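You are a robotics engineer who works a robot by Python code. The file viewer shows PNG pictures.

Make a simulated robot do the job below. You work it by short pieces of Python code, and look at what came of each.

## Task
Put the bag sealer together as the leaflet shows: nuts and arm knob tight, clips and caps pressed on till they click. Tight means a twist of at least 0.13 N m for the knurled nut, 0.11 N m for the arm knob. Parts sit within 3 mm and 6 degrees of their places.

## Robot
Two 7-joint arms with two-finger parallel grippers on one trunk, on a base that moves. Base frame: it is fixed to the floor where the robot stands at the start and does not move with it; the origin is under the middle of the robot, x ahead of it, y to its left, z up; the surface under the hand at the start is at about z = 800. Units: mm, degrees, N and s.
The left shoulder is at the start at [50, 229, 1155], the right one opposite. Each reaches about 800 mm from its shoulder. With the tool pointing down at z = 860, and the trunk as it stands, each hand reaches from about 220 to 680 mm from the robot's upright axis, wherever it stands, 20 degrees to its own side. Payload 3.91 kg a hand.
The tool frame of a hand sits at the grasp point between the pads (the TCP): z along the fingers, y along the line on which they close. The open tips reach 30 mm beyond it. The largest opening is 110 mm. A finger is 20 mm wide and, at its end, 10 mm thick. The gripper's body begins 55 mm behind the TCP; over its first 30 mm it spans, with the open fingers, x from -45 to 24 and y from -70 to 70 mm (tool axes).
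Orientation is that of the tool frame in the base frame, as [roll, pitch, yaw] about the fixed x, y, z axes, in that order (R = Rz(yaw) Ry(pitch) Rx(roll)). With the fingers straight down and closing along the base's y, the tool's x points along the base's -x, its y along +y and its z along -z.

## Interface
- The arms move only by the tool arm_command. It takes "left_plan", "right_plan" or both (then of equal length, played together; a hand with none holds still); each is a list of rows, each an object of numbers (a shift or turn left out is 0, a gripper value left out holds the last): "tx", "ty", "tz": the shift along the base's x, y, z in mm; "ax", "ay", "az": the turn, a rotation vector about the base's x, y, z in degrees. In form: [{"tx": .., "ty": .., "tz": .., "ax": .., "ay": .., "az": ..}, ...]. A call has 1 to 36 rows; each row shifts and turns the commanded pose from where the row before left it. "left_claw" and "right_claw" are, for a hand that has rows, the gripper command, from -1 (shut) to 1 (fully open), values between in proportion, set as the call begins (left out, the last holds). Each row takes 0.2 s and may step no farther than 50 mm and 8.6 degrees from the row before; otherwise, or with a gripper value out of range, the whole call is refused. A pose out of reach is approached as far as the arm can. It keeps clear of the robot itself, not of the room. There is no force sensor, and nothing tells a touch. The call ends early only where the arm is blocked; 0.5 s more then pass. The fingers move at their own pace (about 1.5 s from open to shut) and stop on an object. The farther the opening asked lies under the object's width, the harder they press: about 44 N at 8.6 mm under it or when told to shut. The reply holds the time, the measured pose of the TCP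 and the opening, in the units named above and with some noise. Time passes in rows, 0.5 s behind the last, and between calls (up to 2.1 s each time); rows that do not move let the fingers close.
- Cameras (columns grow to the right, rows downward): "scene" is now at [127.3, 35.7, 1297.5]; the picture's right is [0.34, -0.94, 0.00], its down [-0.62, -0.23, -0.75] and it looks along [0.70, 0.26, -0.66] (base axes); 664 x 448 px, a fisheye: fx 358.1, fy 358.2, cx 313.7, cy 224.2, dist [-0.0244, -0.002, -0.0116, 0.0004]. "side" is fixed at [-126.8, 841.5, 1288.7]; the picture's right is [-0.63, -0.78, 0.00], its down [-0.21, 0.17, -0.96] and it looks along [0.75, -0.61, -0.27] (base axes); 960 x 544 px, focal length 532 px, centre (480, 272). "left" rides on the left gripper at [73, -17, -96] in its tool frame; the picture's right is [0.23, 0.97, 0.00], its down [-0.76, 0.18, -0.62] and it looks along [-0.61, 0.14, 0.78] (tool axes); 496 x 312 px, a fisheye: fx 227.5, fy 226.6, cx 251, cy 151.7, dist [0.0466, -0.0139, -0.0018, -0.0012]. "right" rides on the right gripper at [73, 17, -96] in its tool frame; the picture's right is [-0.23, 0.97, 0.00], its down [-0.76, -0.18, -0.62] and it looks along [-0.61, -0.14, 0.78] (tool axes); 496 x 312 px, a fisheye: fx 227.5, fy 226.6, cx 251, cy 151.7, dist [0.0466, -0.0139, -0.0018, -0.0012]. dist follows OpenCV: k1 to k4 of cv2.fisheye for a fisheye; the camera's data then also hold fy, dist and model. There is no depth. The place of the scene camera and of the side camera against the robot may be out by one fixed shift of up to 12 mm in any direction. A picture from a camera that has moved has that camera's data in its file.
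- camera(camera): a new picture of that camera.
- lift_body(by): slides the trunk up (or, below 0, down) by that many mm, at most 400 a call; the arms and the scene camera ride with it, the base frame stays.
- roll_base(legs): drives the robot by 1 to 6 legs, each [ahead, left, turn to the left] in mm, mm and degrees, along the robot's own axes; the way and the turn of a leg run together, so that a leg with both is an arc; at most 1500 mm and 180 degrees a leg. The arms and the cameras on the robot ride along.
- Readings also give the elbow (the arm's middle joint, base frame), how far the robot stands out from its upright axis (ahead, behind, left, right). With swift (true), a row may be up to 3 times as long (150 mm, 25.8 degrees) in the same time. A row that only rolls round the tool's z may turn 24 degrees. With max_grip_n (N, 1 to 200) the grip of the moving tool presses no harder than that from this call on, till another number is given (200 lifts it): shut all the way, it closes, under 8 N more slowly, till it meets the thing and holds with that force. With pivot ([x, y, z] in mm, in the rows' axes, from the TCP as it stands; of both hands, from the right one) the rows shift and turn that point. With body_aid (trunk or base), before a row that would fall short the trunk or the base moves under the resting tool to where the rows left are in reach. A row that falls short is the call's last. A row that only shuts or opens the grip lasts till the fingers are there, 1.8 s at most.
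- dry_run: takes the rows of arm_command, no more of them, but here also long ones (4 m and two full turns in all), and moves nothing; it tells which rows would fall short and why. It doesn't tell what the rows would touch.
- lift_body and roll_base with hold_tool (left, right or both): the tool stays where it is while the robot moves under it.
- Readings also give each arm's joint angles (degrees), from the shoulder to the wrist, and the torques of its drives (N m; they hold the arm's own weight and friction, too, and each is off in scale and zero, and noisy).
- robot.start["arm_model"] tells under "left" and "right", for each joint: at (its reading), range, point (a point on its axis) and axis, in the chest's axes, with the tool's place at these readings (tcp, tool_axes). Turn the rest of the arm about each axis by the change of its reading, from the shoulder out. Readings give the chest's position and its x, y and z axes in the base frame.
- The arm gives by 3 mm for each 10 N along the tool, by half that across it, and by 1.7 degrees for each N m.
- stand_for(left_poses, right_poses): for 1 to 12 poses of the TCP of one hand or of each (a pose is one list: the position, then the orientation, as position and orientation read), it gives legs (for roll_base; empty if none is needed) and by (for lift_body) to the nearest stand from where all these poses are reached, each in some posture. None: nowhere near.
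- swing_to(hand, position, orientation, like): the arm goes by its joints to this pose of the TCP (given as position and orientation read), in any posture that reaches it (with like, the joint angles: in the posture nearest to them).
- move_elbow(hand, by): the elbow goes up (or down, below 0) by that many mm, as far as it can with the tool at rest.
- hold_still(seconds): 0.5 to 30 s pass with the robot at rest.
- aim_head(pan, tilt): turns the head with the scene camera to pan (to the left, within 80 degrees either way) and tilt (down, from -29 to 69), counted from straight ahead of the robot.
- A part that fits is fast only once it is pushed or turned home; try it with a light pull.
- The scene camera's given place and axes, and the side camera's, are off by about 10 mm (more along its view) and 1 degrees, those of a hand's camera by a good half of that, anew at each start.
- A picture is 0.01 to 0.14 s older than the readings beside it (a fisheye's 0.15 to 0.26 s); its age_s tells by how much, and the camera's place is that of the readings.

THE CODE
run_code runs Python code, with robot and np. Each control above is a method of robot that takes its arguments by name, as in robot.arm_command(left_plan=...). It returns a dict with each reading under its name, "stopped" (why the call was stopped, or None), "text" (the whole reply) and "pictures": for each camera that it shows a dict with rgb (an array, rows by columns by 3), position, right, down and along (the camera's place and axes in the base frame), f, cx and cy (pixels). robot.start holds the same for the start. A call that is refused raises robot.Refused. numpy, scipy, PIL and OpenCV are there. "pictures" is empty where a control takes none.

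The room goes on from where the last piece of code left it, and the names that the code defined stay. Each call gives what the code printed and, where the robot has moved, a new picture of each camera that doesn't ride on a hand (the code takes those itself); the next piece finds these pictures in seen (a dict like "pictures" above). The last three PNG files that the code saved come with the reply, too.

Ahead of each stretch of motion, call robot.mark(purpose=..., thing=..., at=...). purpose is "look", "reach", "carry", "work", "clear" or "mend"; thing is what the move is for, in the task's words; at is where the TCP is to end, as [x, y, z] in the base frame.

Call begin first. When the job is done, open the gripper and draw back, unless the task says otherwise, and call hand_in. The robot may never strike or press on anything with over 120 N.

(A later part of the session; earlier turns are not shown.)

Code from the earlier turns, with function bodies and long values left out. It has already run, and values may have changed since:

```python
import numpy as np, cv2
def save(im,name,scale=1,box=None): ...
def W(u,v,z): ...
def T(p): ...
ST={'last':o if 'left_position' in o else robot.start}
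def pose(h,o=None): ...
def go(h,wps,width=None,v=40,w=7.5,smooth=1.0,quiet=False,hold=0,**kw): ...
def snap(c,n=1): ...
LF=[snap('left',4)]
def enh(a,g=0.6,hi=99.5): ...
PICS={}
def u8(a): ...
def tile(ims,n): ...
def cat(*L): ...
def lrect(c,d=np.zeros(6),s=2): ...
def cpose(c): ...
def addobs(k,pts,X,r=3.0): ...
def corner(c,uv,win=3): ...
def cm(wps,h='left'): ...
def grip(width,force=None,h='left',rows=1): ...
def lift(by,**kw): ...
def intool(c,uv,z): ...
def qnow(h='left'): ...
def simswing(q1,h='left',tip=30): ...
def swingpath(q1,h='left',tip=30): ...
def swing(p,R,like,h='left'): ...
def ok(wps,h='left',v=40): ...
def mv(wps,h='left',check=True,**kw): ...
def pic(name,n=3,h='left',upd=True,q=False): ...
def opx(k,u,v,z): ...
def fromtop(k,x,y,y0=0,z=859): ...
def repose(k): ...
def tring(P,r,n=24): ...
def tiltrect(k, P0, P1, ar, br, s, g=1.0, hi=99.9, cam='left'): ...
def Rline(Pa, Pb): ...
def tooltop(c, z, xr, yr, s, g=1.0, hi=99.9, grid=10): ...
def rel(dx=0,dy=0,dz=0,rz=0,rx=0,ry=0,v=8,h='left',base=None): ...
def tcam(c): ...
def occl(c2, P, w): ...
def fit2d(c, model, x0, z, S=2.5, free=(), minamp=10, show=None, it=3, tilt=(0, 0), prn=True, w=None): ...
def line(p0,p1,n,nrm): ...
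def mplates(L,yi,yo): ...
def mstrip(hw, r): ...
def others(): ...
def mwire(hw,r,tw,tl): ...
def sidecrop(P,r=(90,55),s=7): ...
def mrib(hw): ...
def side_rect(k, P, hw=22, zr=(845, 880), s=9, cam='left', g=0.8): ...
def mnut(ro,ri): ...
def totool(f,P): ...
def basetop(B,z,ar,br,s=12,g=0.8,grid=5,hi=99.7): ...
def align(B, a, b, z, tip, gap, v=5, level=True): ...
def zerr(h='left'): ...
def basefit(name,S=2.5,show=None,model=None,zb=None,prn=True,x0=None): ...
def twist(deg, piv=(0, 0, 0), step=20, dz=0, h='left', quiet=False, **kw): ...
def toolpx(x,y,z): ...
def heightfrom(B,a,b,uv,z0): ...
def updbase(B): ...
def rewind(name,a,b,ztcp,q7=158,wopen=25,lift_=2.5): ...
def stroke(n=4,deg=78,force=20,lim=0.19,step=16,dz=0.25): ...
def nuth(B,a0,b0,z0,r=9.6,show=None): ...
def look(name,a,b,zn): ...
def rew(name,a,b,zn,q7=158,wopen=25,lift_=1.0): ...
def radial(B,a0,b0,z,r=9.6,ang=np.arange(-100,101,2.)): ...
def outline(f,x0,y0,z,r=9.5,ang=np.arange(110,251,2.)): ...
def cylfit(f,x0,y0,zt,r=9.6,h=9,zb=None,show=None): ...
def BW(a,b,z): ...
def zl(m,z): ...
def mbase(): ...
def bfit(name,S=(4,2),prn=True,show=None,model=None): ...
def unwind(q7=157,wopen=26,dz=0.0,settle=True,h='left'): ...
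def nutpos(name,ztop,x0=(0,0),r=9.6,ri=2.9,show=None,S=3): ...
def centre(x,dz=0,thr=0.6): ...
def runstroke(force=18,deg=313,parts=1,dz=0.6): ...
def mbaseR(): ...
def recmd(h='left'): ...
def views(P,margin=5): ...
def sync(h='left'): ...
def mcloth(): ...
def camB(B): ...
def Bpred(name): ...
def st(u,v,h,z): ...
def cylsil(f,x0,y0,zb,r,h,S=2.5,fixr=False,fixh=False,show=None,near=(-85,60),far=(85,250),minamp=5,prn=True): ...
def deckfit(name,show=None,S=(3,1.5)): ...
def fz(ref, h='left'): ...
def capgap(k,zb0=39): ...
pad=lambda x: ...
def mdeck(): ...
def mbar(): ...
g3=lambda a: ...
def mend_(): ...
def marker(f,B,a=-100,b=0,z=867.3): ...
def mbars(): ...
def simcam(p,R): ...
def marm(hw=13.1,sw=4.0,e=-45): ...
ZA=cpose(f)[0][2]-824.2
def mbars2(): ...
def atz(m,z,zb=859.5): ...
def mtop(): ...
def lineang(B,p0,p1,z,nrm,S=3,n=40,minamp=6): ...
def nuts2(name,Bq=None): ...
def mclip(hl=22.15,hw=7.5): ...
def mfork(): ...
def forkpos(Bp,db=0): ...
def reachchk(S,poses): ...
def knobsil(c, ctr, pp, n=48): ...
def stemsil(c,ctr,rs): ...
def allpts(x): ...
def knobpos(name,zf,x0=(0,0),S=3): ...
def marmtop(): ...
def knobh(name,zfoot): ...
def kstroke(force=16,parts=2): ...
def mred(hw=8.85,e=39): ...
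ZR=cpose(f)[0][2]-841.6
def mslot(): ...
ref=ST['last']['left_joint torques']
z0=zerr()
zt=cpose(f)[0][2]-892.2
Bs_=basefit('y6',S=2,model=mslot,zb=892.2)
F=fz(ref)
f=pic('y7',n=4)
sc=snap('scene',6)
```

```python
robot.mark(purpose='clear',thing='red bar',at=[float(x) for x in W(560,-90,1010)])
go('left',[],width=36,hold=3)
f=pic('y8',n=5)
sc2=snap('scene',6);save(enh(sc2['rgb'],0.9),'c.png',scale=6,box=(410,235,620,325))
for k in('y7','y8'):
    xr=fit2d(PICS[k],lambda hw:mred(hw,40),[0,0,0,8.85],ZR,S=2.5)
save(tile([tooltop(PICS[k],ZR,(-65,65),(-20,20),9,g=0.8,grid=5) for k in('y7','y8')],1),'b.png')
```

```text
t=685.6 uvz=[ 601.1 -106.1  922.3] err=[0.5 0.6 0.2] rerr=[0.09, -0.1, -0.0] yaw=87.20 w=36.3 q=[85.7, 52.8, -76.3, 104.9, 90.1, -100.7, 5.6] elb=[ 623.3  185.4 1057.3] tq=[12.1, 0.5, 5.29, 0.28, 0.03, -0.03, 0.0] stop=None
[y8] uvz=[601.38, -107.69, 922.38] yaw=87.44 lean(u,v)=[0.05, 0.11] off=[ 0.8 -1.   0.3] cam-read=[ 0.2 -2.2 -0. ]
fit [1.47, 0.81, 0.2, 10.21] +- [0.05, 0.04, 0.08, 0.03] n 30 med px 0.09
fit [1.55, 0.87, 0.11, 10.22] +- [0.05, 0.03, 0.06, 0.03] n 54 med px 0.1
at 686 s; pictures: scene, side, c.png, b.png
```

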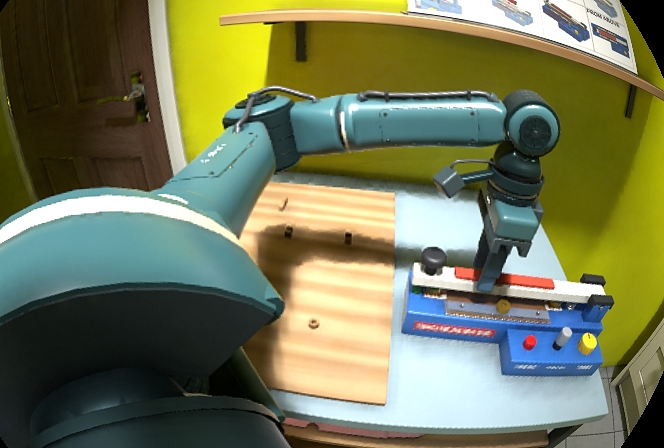

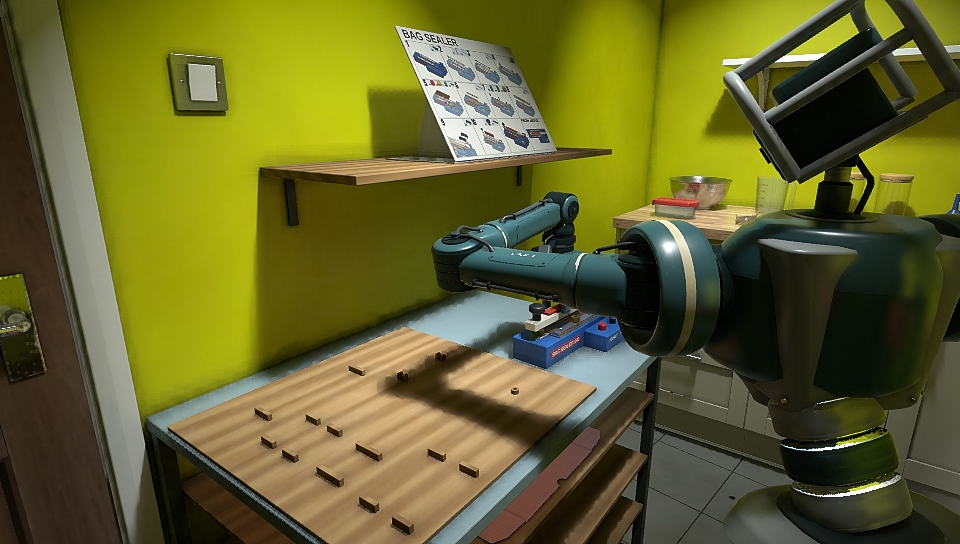

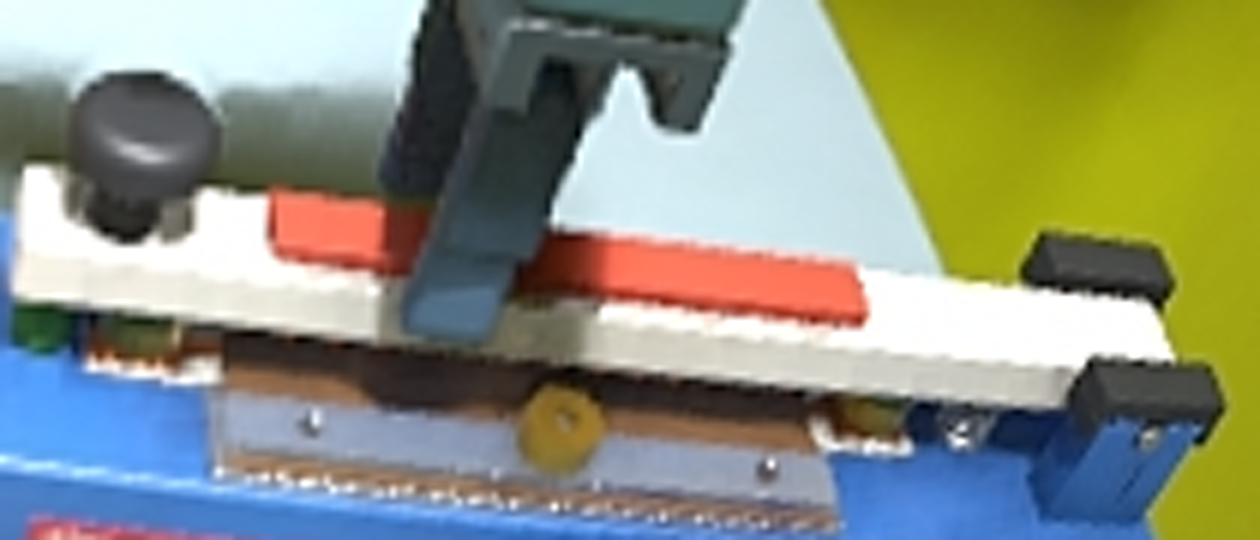

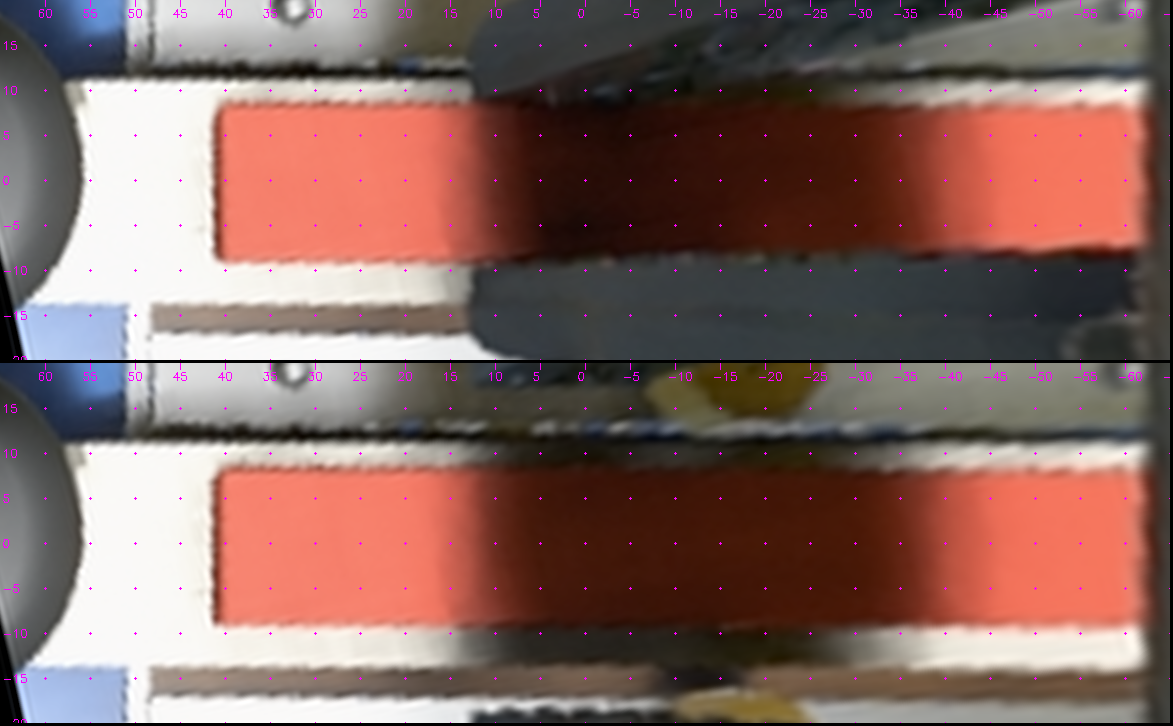

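```python
def toolB(f):
    def B(a,b,z): return np.array([a,b,z],float)
    B.f=f;return B
for k in('y3','y7','y8'):
    print(k);Bt=toolB(PICS[k])
    a=lineang(Bt,(16,8.5),(37,8.5),ZR,(0,1),S=0.9,n=20);b=lineang(Bt,(16,-9.1),(37,-9.1),ZR,(0,-1),S=0.9,n=20)
    print('  flange width',round((a[0][1]+a[1][1]-b[0][1]-b[1][1])/2,2),'centre',round((a[0][1]+a[1][1]+b[0][1]+b[1][1])/4,2))
    lineang(Bt,(40.4,-6),(40.4,6),ZR,(1,0),S=0.8,n=12)
Bt=toolB(PICS['y8'])
a=lineang(Bt,(18,12.8),(54,12.8),30.2,(0,1),S=1.2,n=20);b=lineang(Bt,(18,-13.6),(54,-13.6),30.2,(0,-1),S=1.2,n=20);print('arm width',(a[0][1]+a[1][1]-b[0][1]-b[1][1])/2)
Bt=toolB(PICS['r7'])
a=lineang(Bt,(46,12.8),(62,12.8),ZA,(0,1),S=1.2,n=20);b=lineang(Bt,(46,-13.4),(60,-13.4),ZA,(0,-1),S=1.2,n=20);print('arm width ref',(a[0][1]+a[1][1]-b[0][1]-b[1][1])/2)
d=sc2['rgb'].astype(float)-sc['rgb'].astype(float)
save(np.clip(128+d*3,0,255).astype(np.uint8),'d.png',scale=6,box=(410,235,620,325))
sd=snap('side',8);save(enh(sd['rgb'],0.8),'e.png',scale=12,box=(515,290,595,345))
```

```text
y3
line [16.0, 8.8] [37.0, 8.37] tilt deg -1.17 n 20 med 0.17
line [16.0, -9.08] [37.0, -9.28] tilt deg 0.55 n 18 med 0.02
  flange width 17.77 centre -0.3
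line [40.22, -6.0] [40.55, 6.0] tilt deg 1.57 n 12 med 0.02
y7
line [16.0, 8.93] [37.0, 8.92] tilt deg -0.02 n 20 med 0.01
line [16.0, -9.36] [37.0, -9.2] tilt deg -0.44 n 20 med 0.0
  flange width 18.21 centre -0.18
line [41.39, -6.0] [41.53, 6.0] tilt deg 0.64 n 12 med 0.04
y8
line [16.0, 8.77] [37.0, 8.8] tilt deg 0.1 n 20 med 0.01
line [16.0, -9.31] [37.0, -9.18] tilt deg -0.34 n 20 med 0.0
  flange width 18.03 centre -0.23
numpy/_core/fromnumeric.py:3860: RuntimeWarning: Mean of empty slice.
  return _methods._mean(a, axis=axis, dtype=dtype,
numpy/_core/_methods.py:144: RuntimeWarning: invalid value encountered in scalar divide
  ret = ret.dtype.type(ret / rcount)
line [40.4, -6.0] [40.4, 6.0] tilt deg 0.0 n 0 med nan
line [18.0, 12.3] [54.0, 12.27] tilt deg -0.04 n 20 med 0.01
line [18.0, -13.91] [54.0, -13.83] tilt deg -0.13 n 20 med 0.01
arm width 26.155881718314163
line [46.0, 12.89] [62.0, 12.9] tilt deg 0.03 n 20 med 0.0
line [46.0, -13.31] [60.0, -13.27] tilt deg -0.17 n 20 med 0.01
arm width ref 26.185995632237045
at 686 s; pictures: d.png, e.png
```

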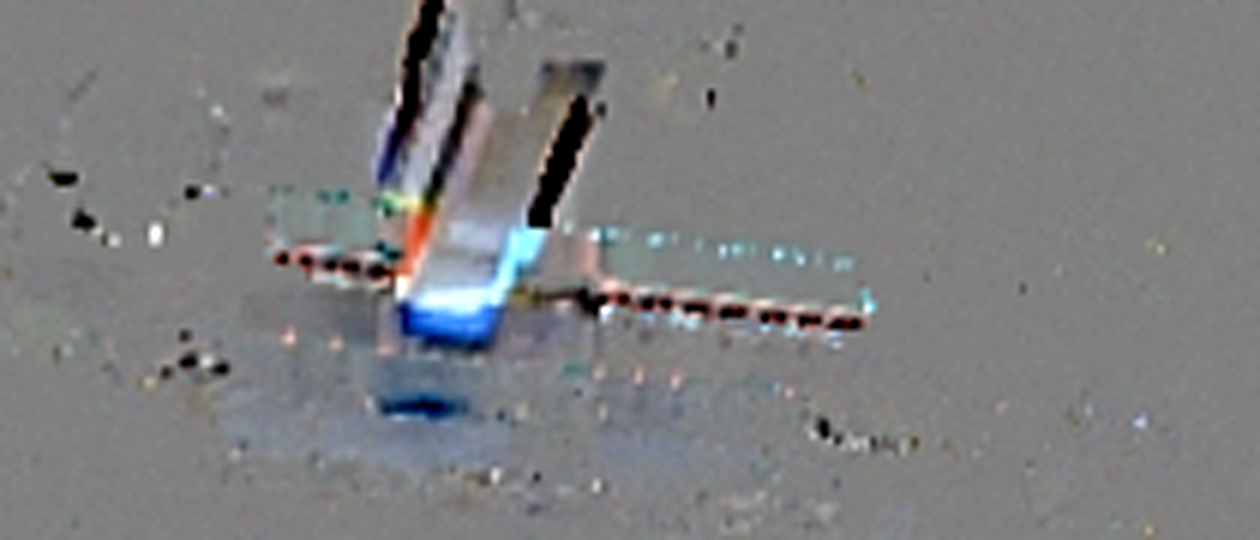

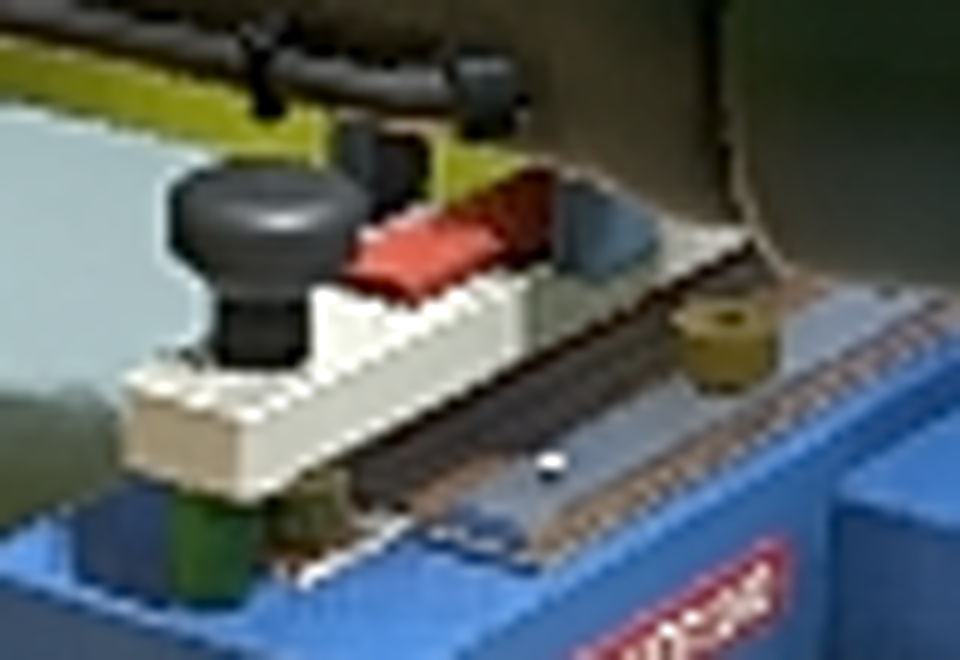

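```python
sync();p0=T(pose('left')[0])
mv([(W(p0[0],p0[1],950),None,16),(W(575,-108,1000),None,30),(W(520,-112,1030),None,30)],hold=4,width=70)
f=pic('z1',n=6);Bz=Bpred('z1')
save(enh(f['rgb'],0.8),'a.png',scale=2.5)
sc=snap('scene',8);save(enh(sc['rgb'],0.9),'c.png',scale=5,box=(390,225,630,385))
sd=snap('side',8);save(enh(sd['rgb'],0.8),'e.png',scale=8,box=(505,275,650,375))
```

```text
t=687.9 uvz=[ 519.6 -111.  1030.9] err=[-0.1  0.2  1.1] rerr=[0.09, -0.2, -0.0] yaw=87.20 w=70.2 q=[108.7, 46.4, -83.0, 109.5, 109.5, -104.6, 20.1] elb=[ 614.8  158.9 1138. ] tq=[11.06, -1.21, 5.03, -1.85, 0.01, -0.02, -0.04] stop=None
[z1] uvz=[520.51, -111.89, 1030.86] yaw=87.28 lean(u,v)=[0.09, 0.07] off=[ 0.8 -0.7  1.1] cam-read=[ 1.6 -0.9 -0.3]
at 688 s; pictures: scene, side, a.png, c.png, e.png
```

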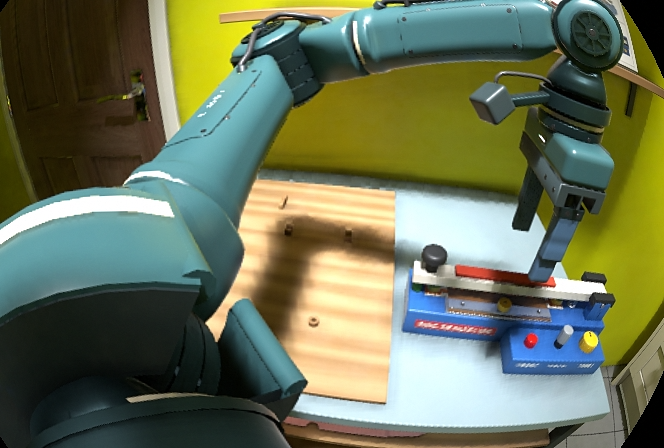

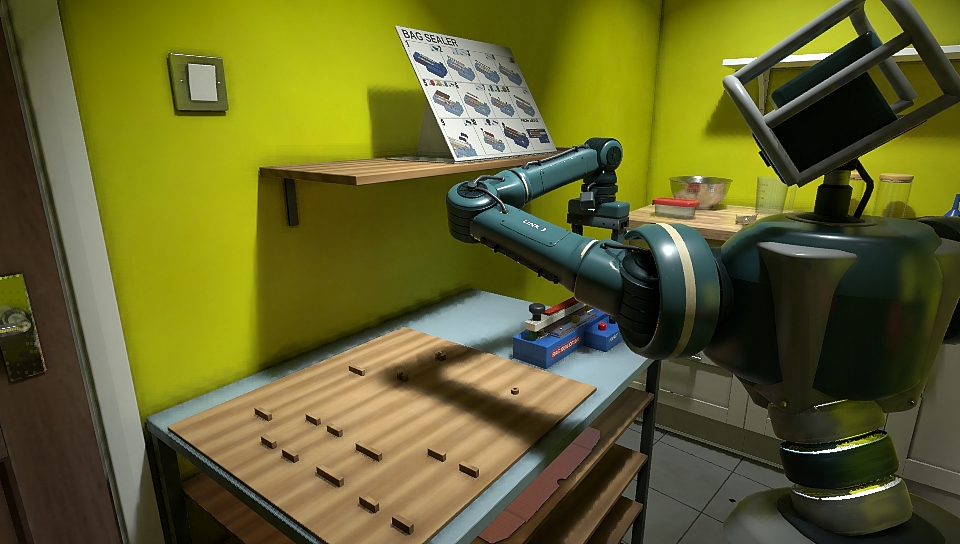

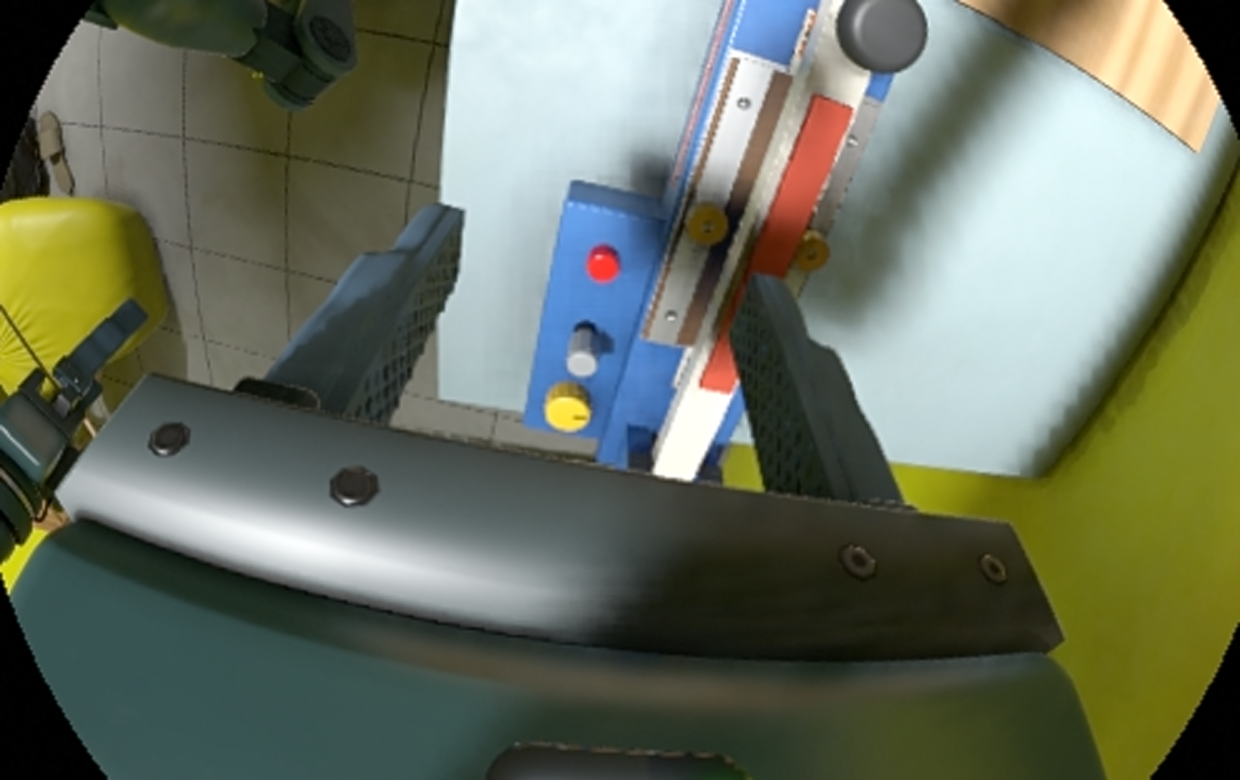

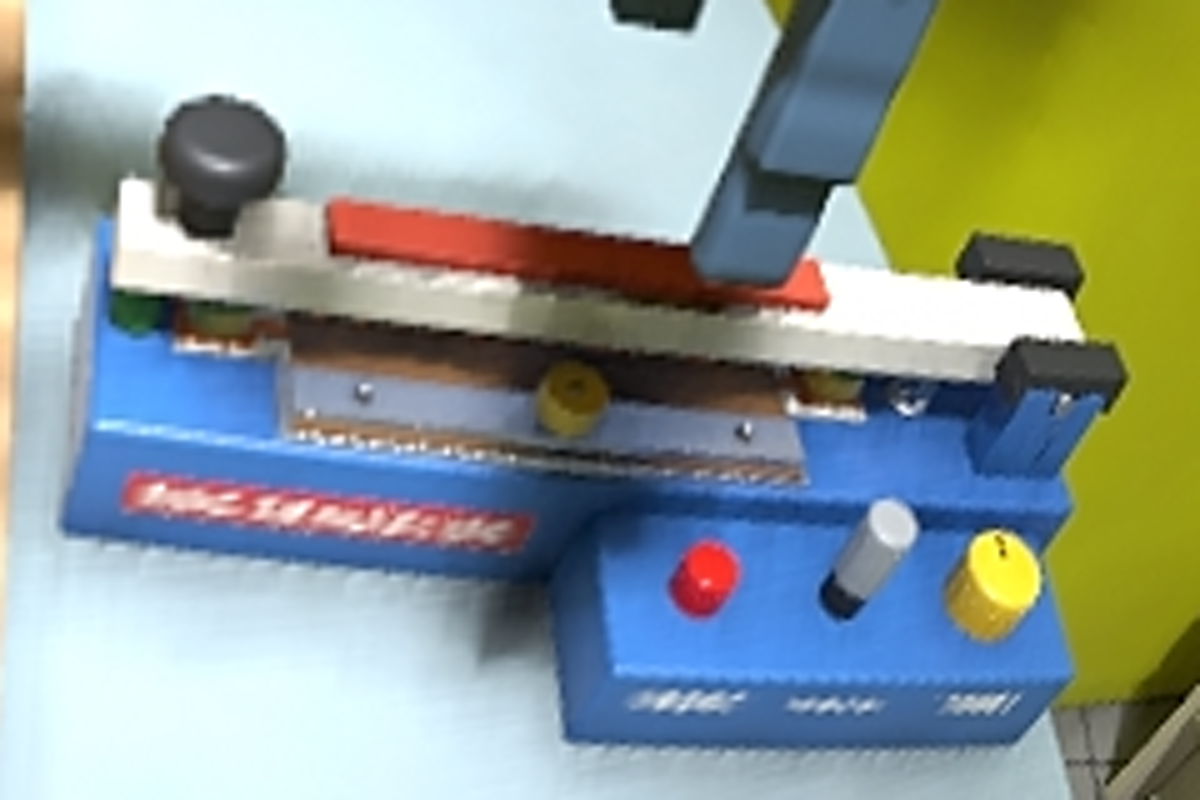

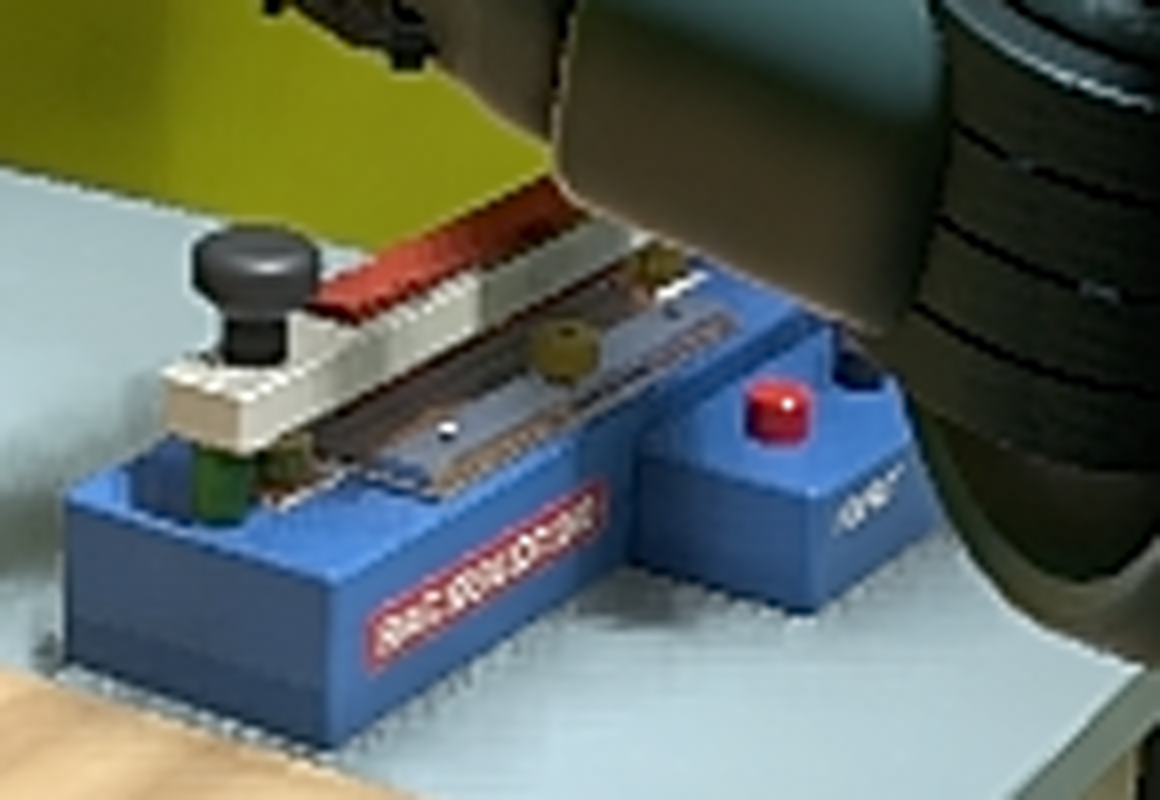

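```python
save(g3(u8(lrect(LF[0],s=3.2))),'a.png');save(g3(u8(lrect(LF[1],s=3.2))),'b.png')
save(enh(sd['rgb'],0.9),'c.png',scale=6,box=(385,20,565,170))
```

```text
at 688 s; pictures: a.png, b.png, c.png
```

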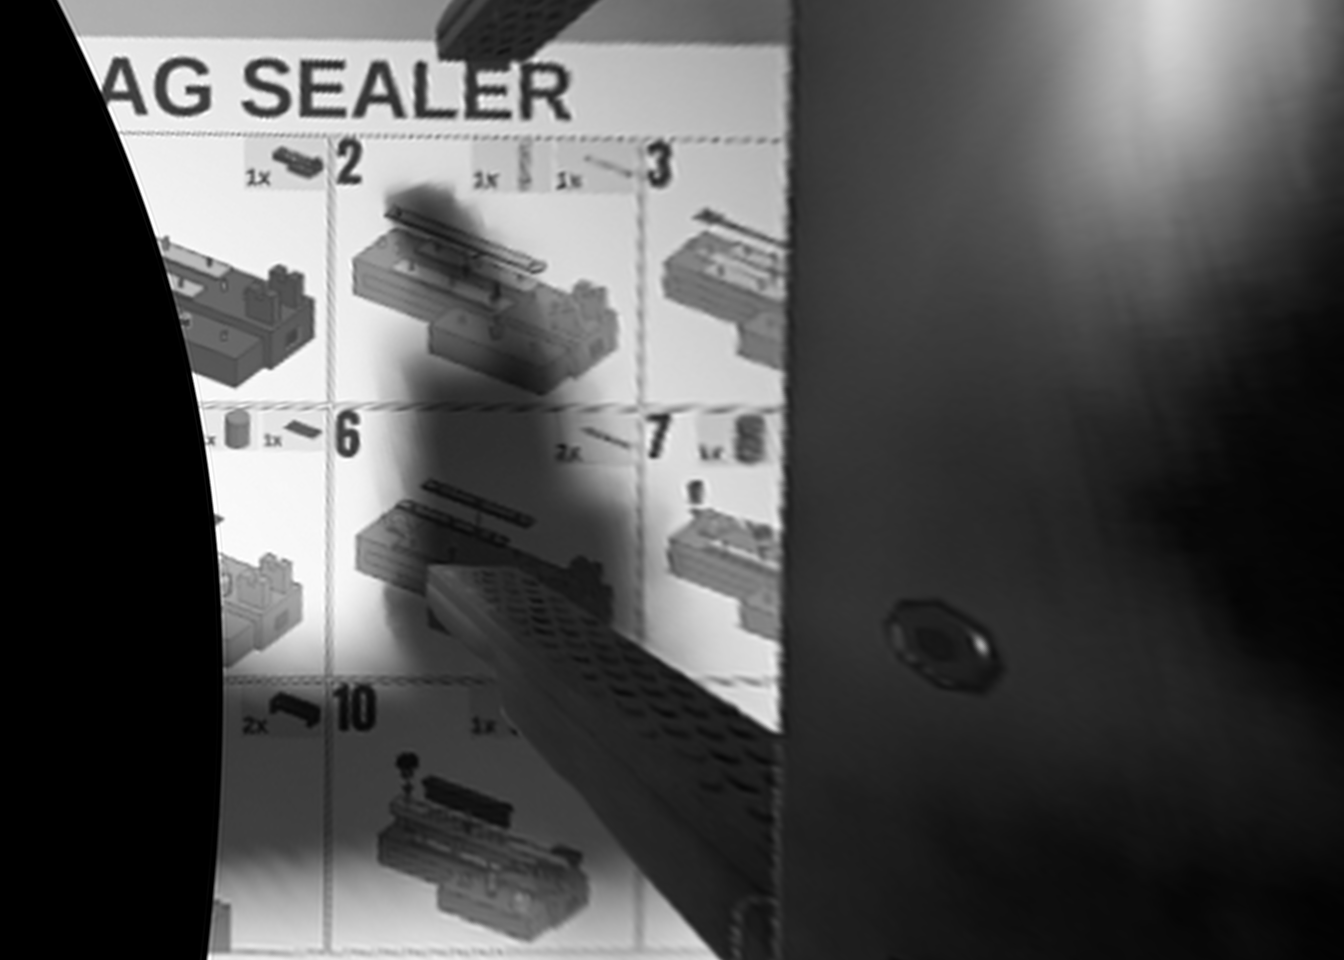

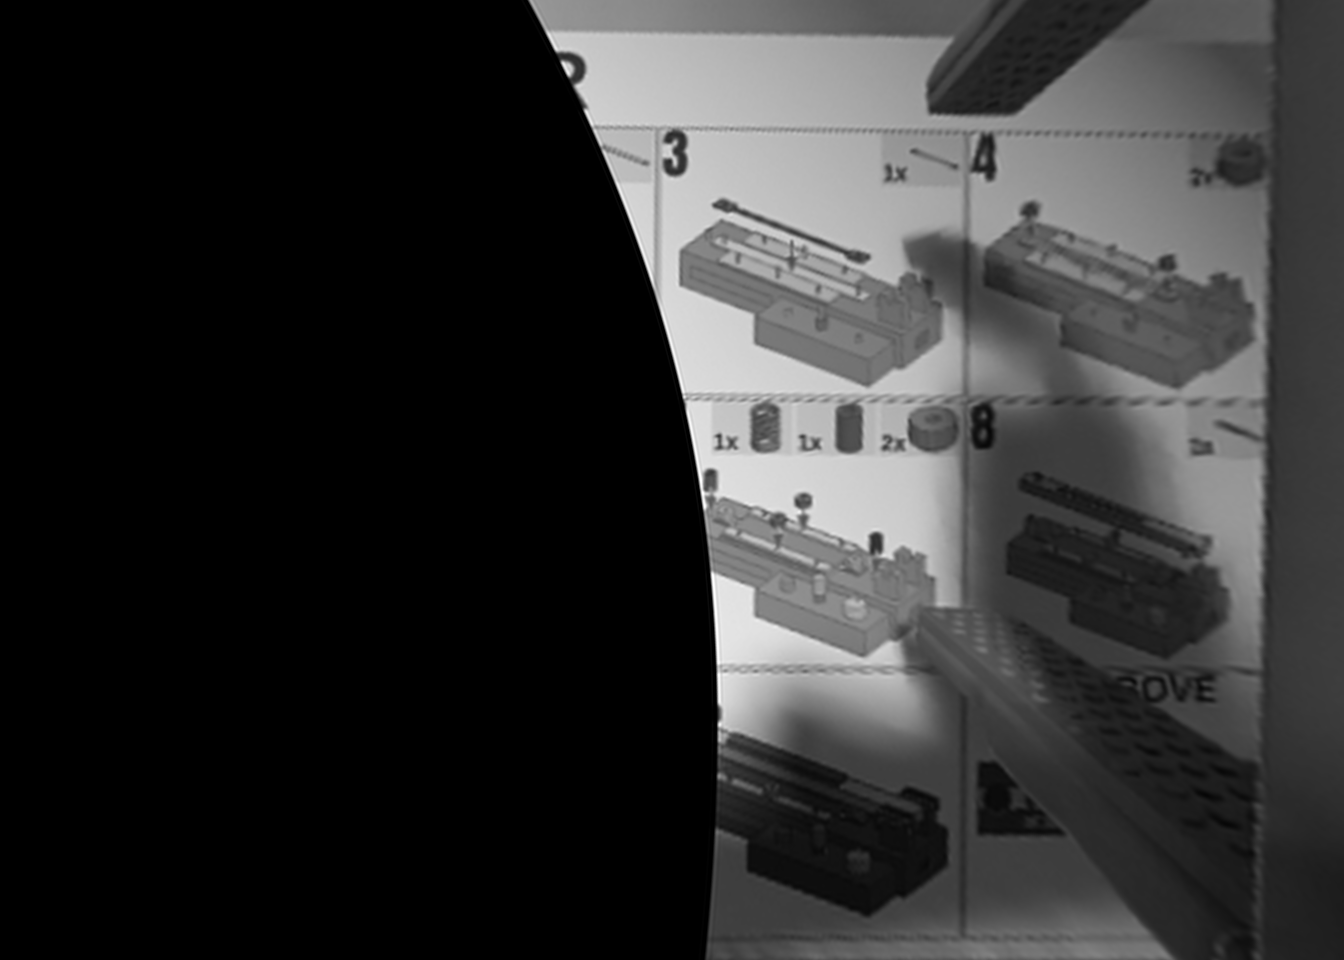

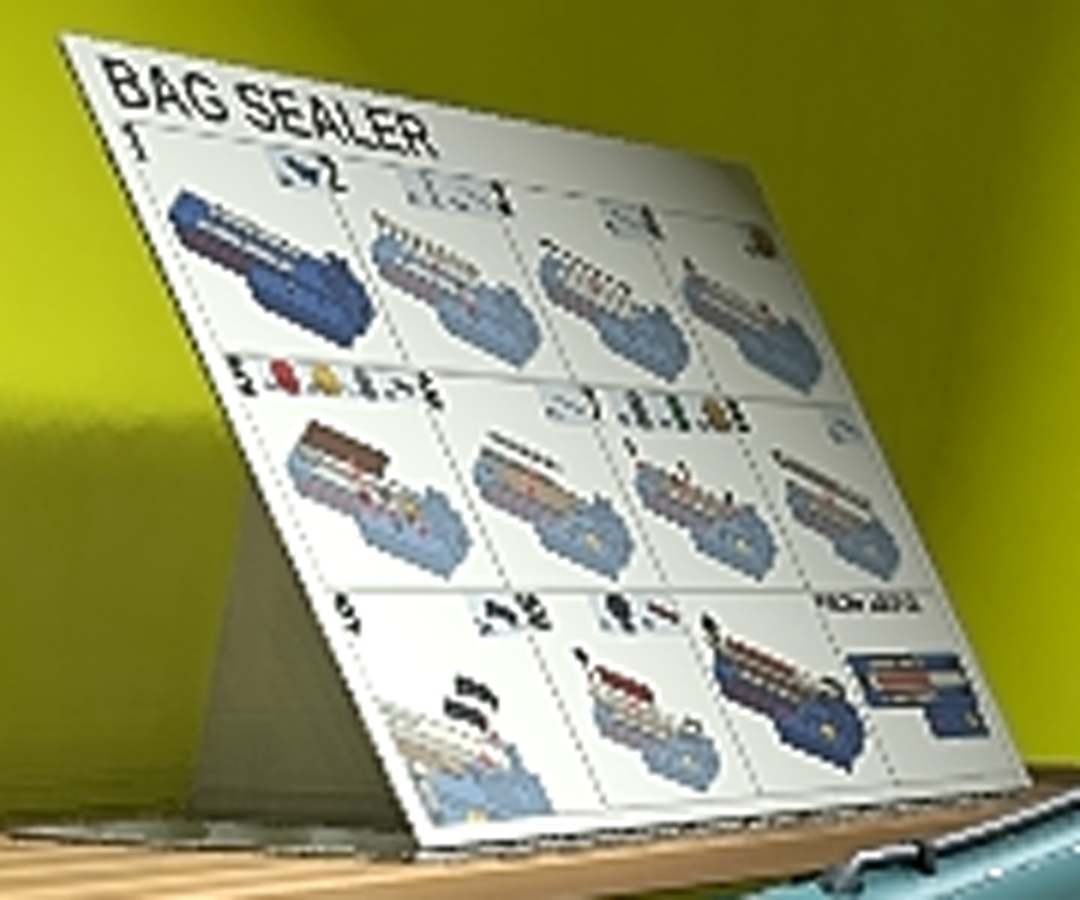

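Request:
hand_in()

```text
Handed in.
```

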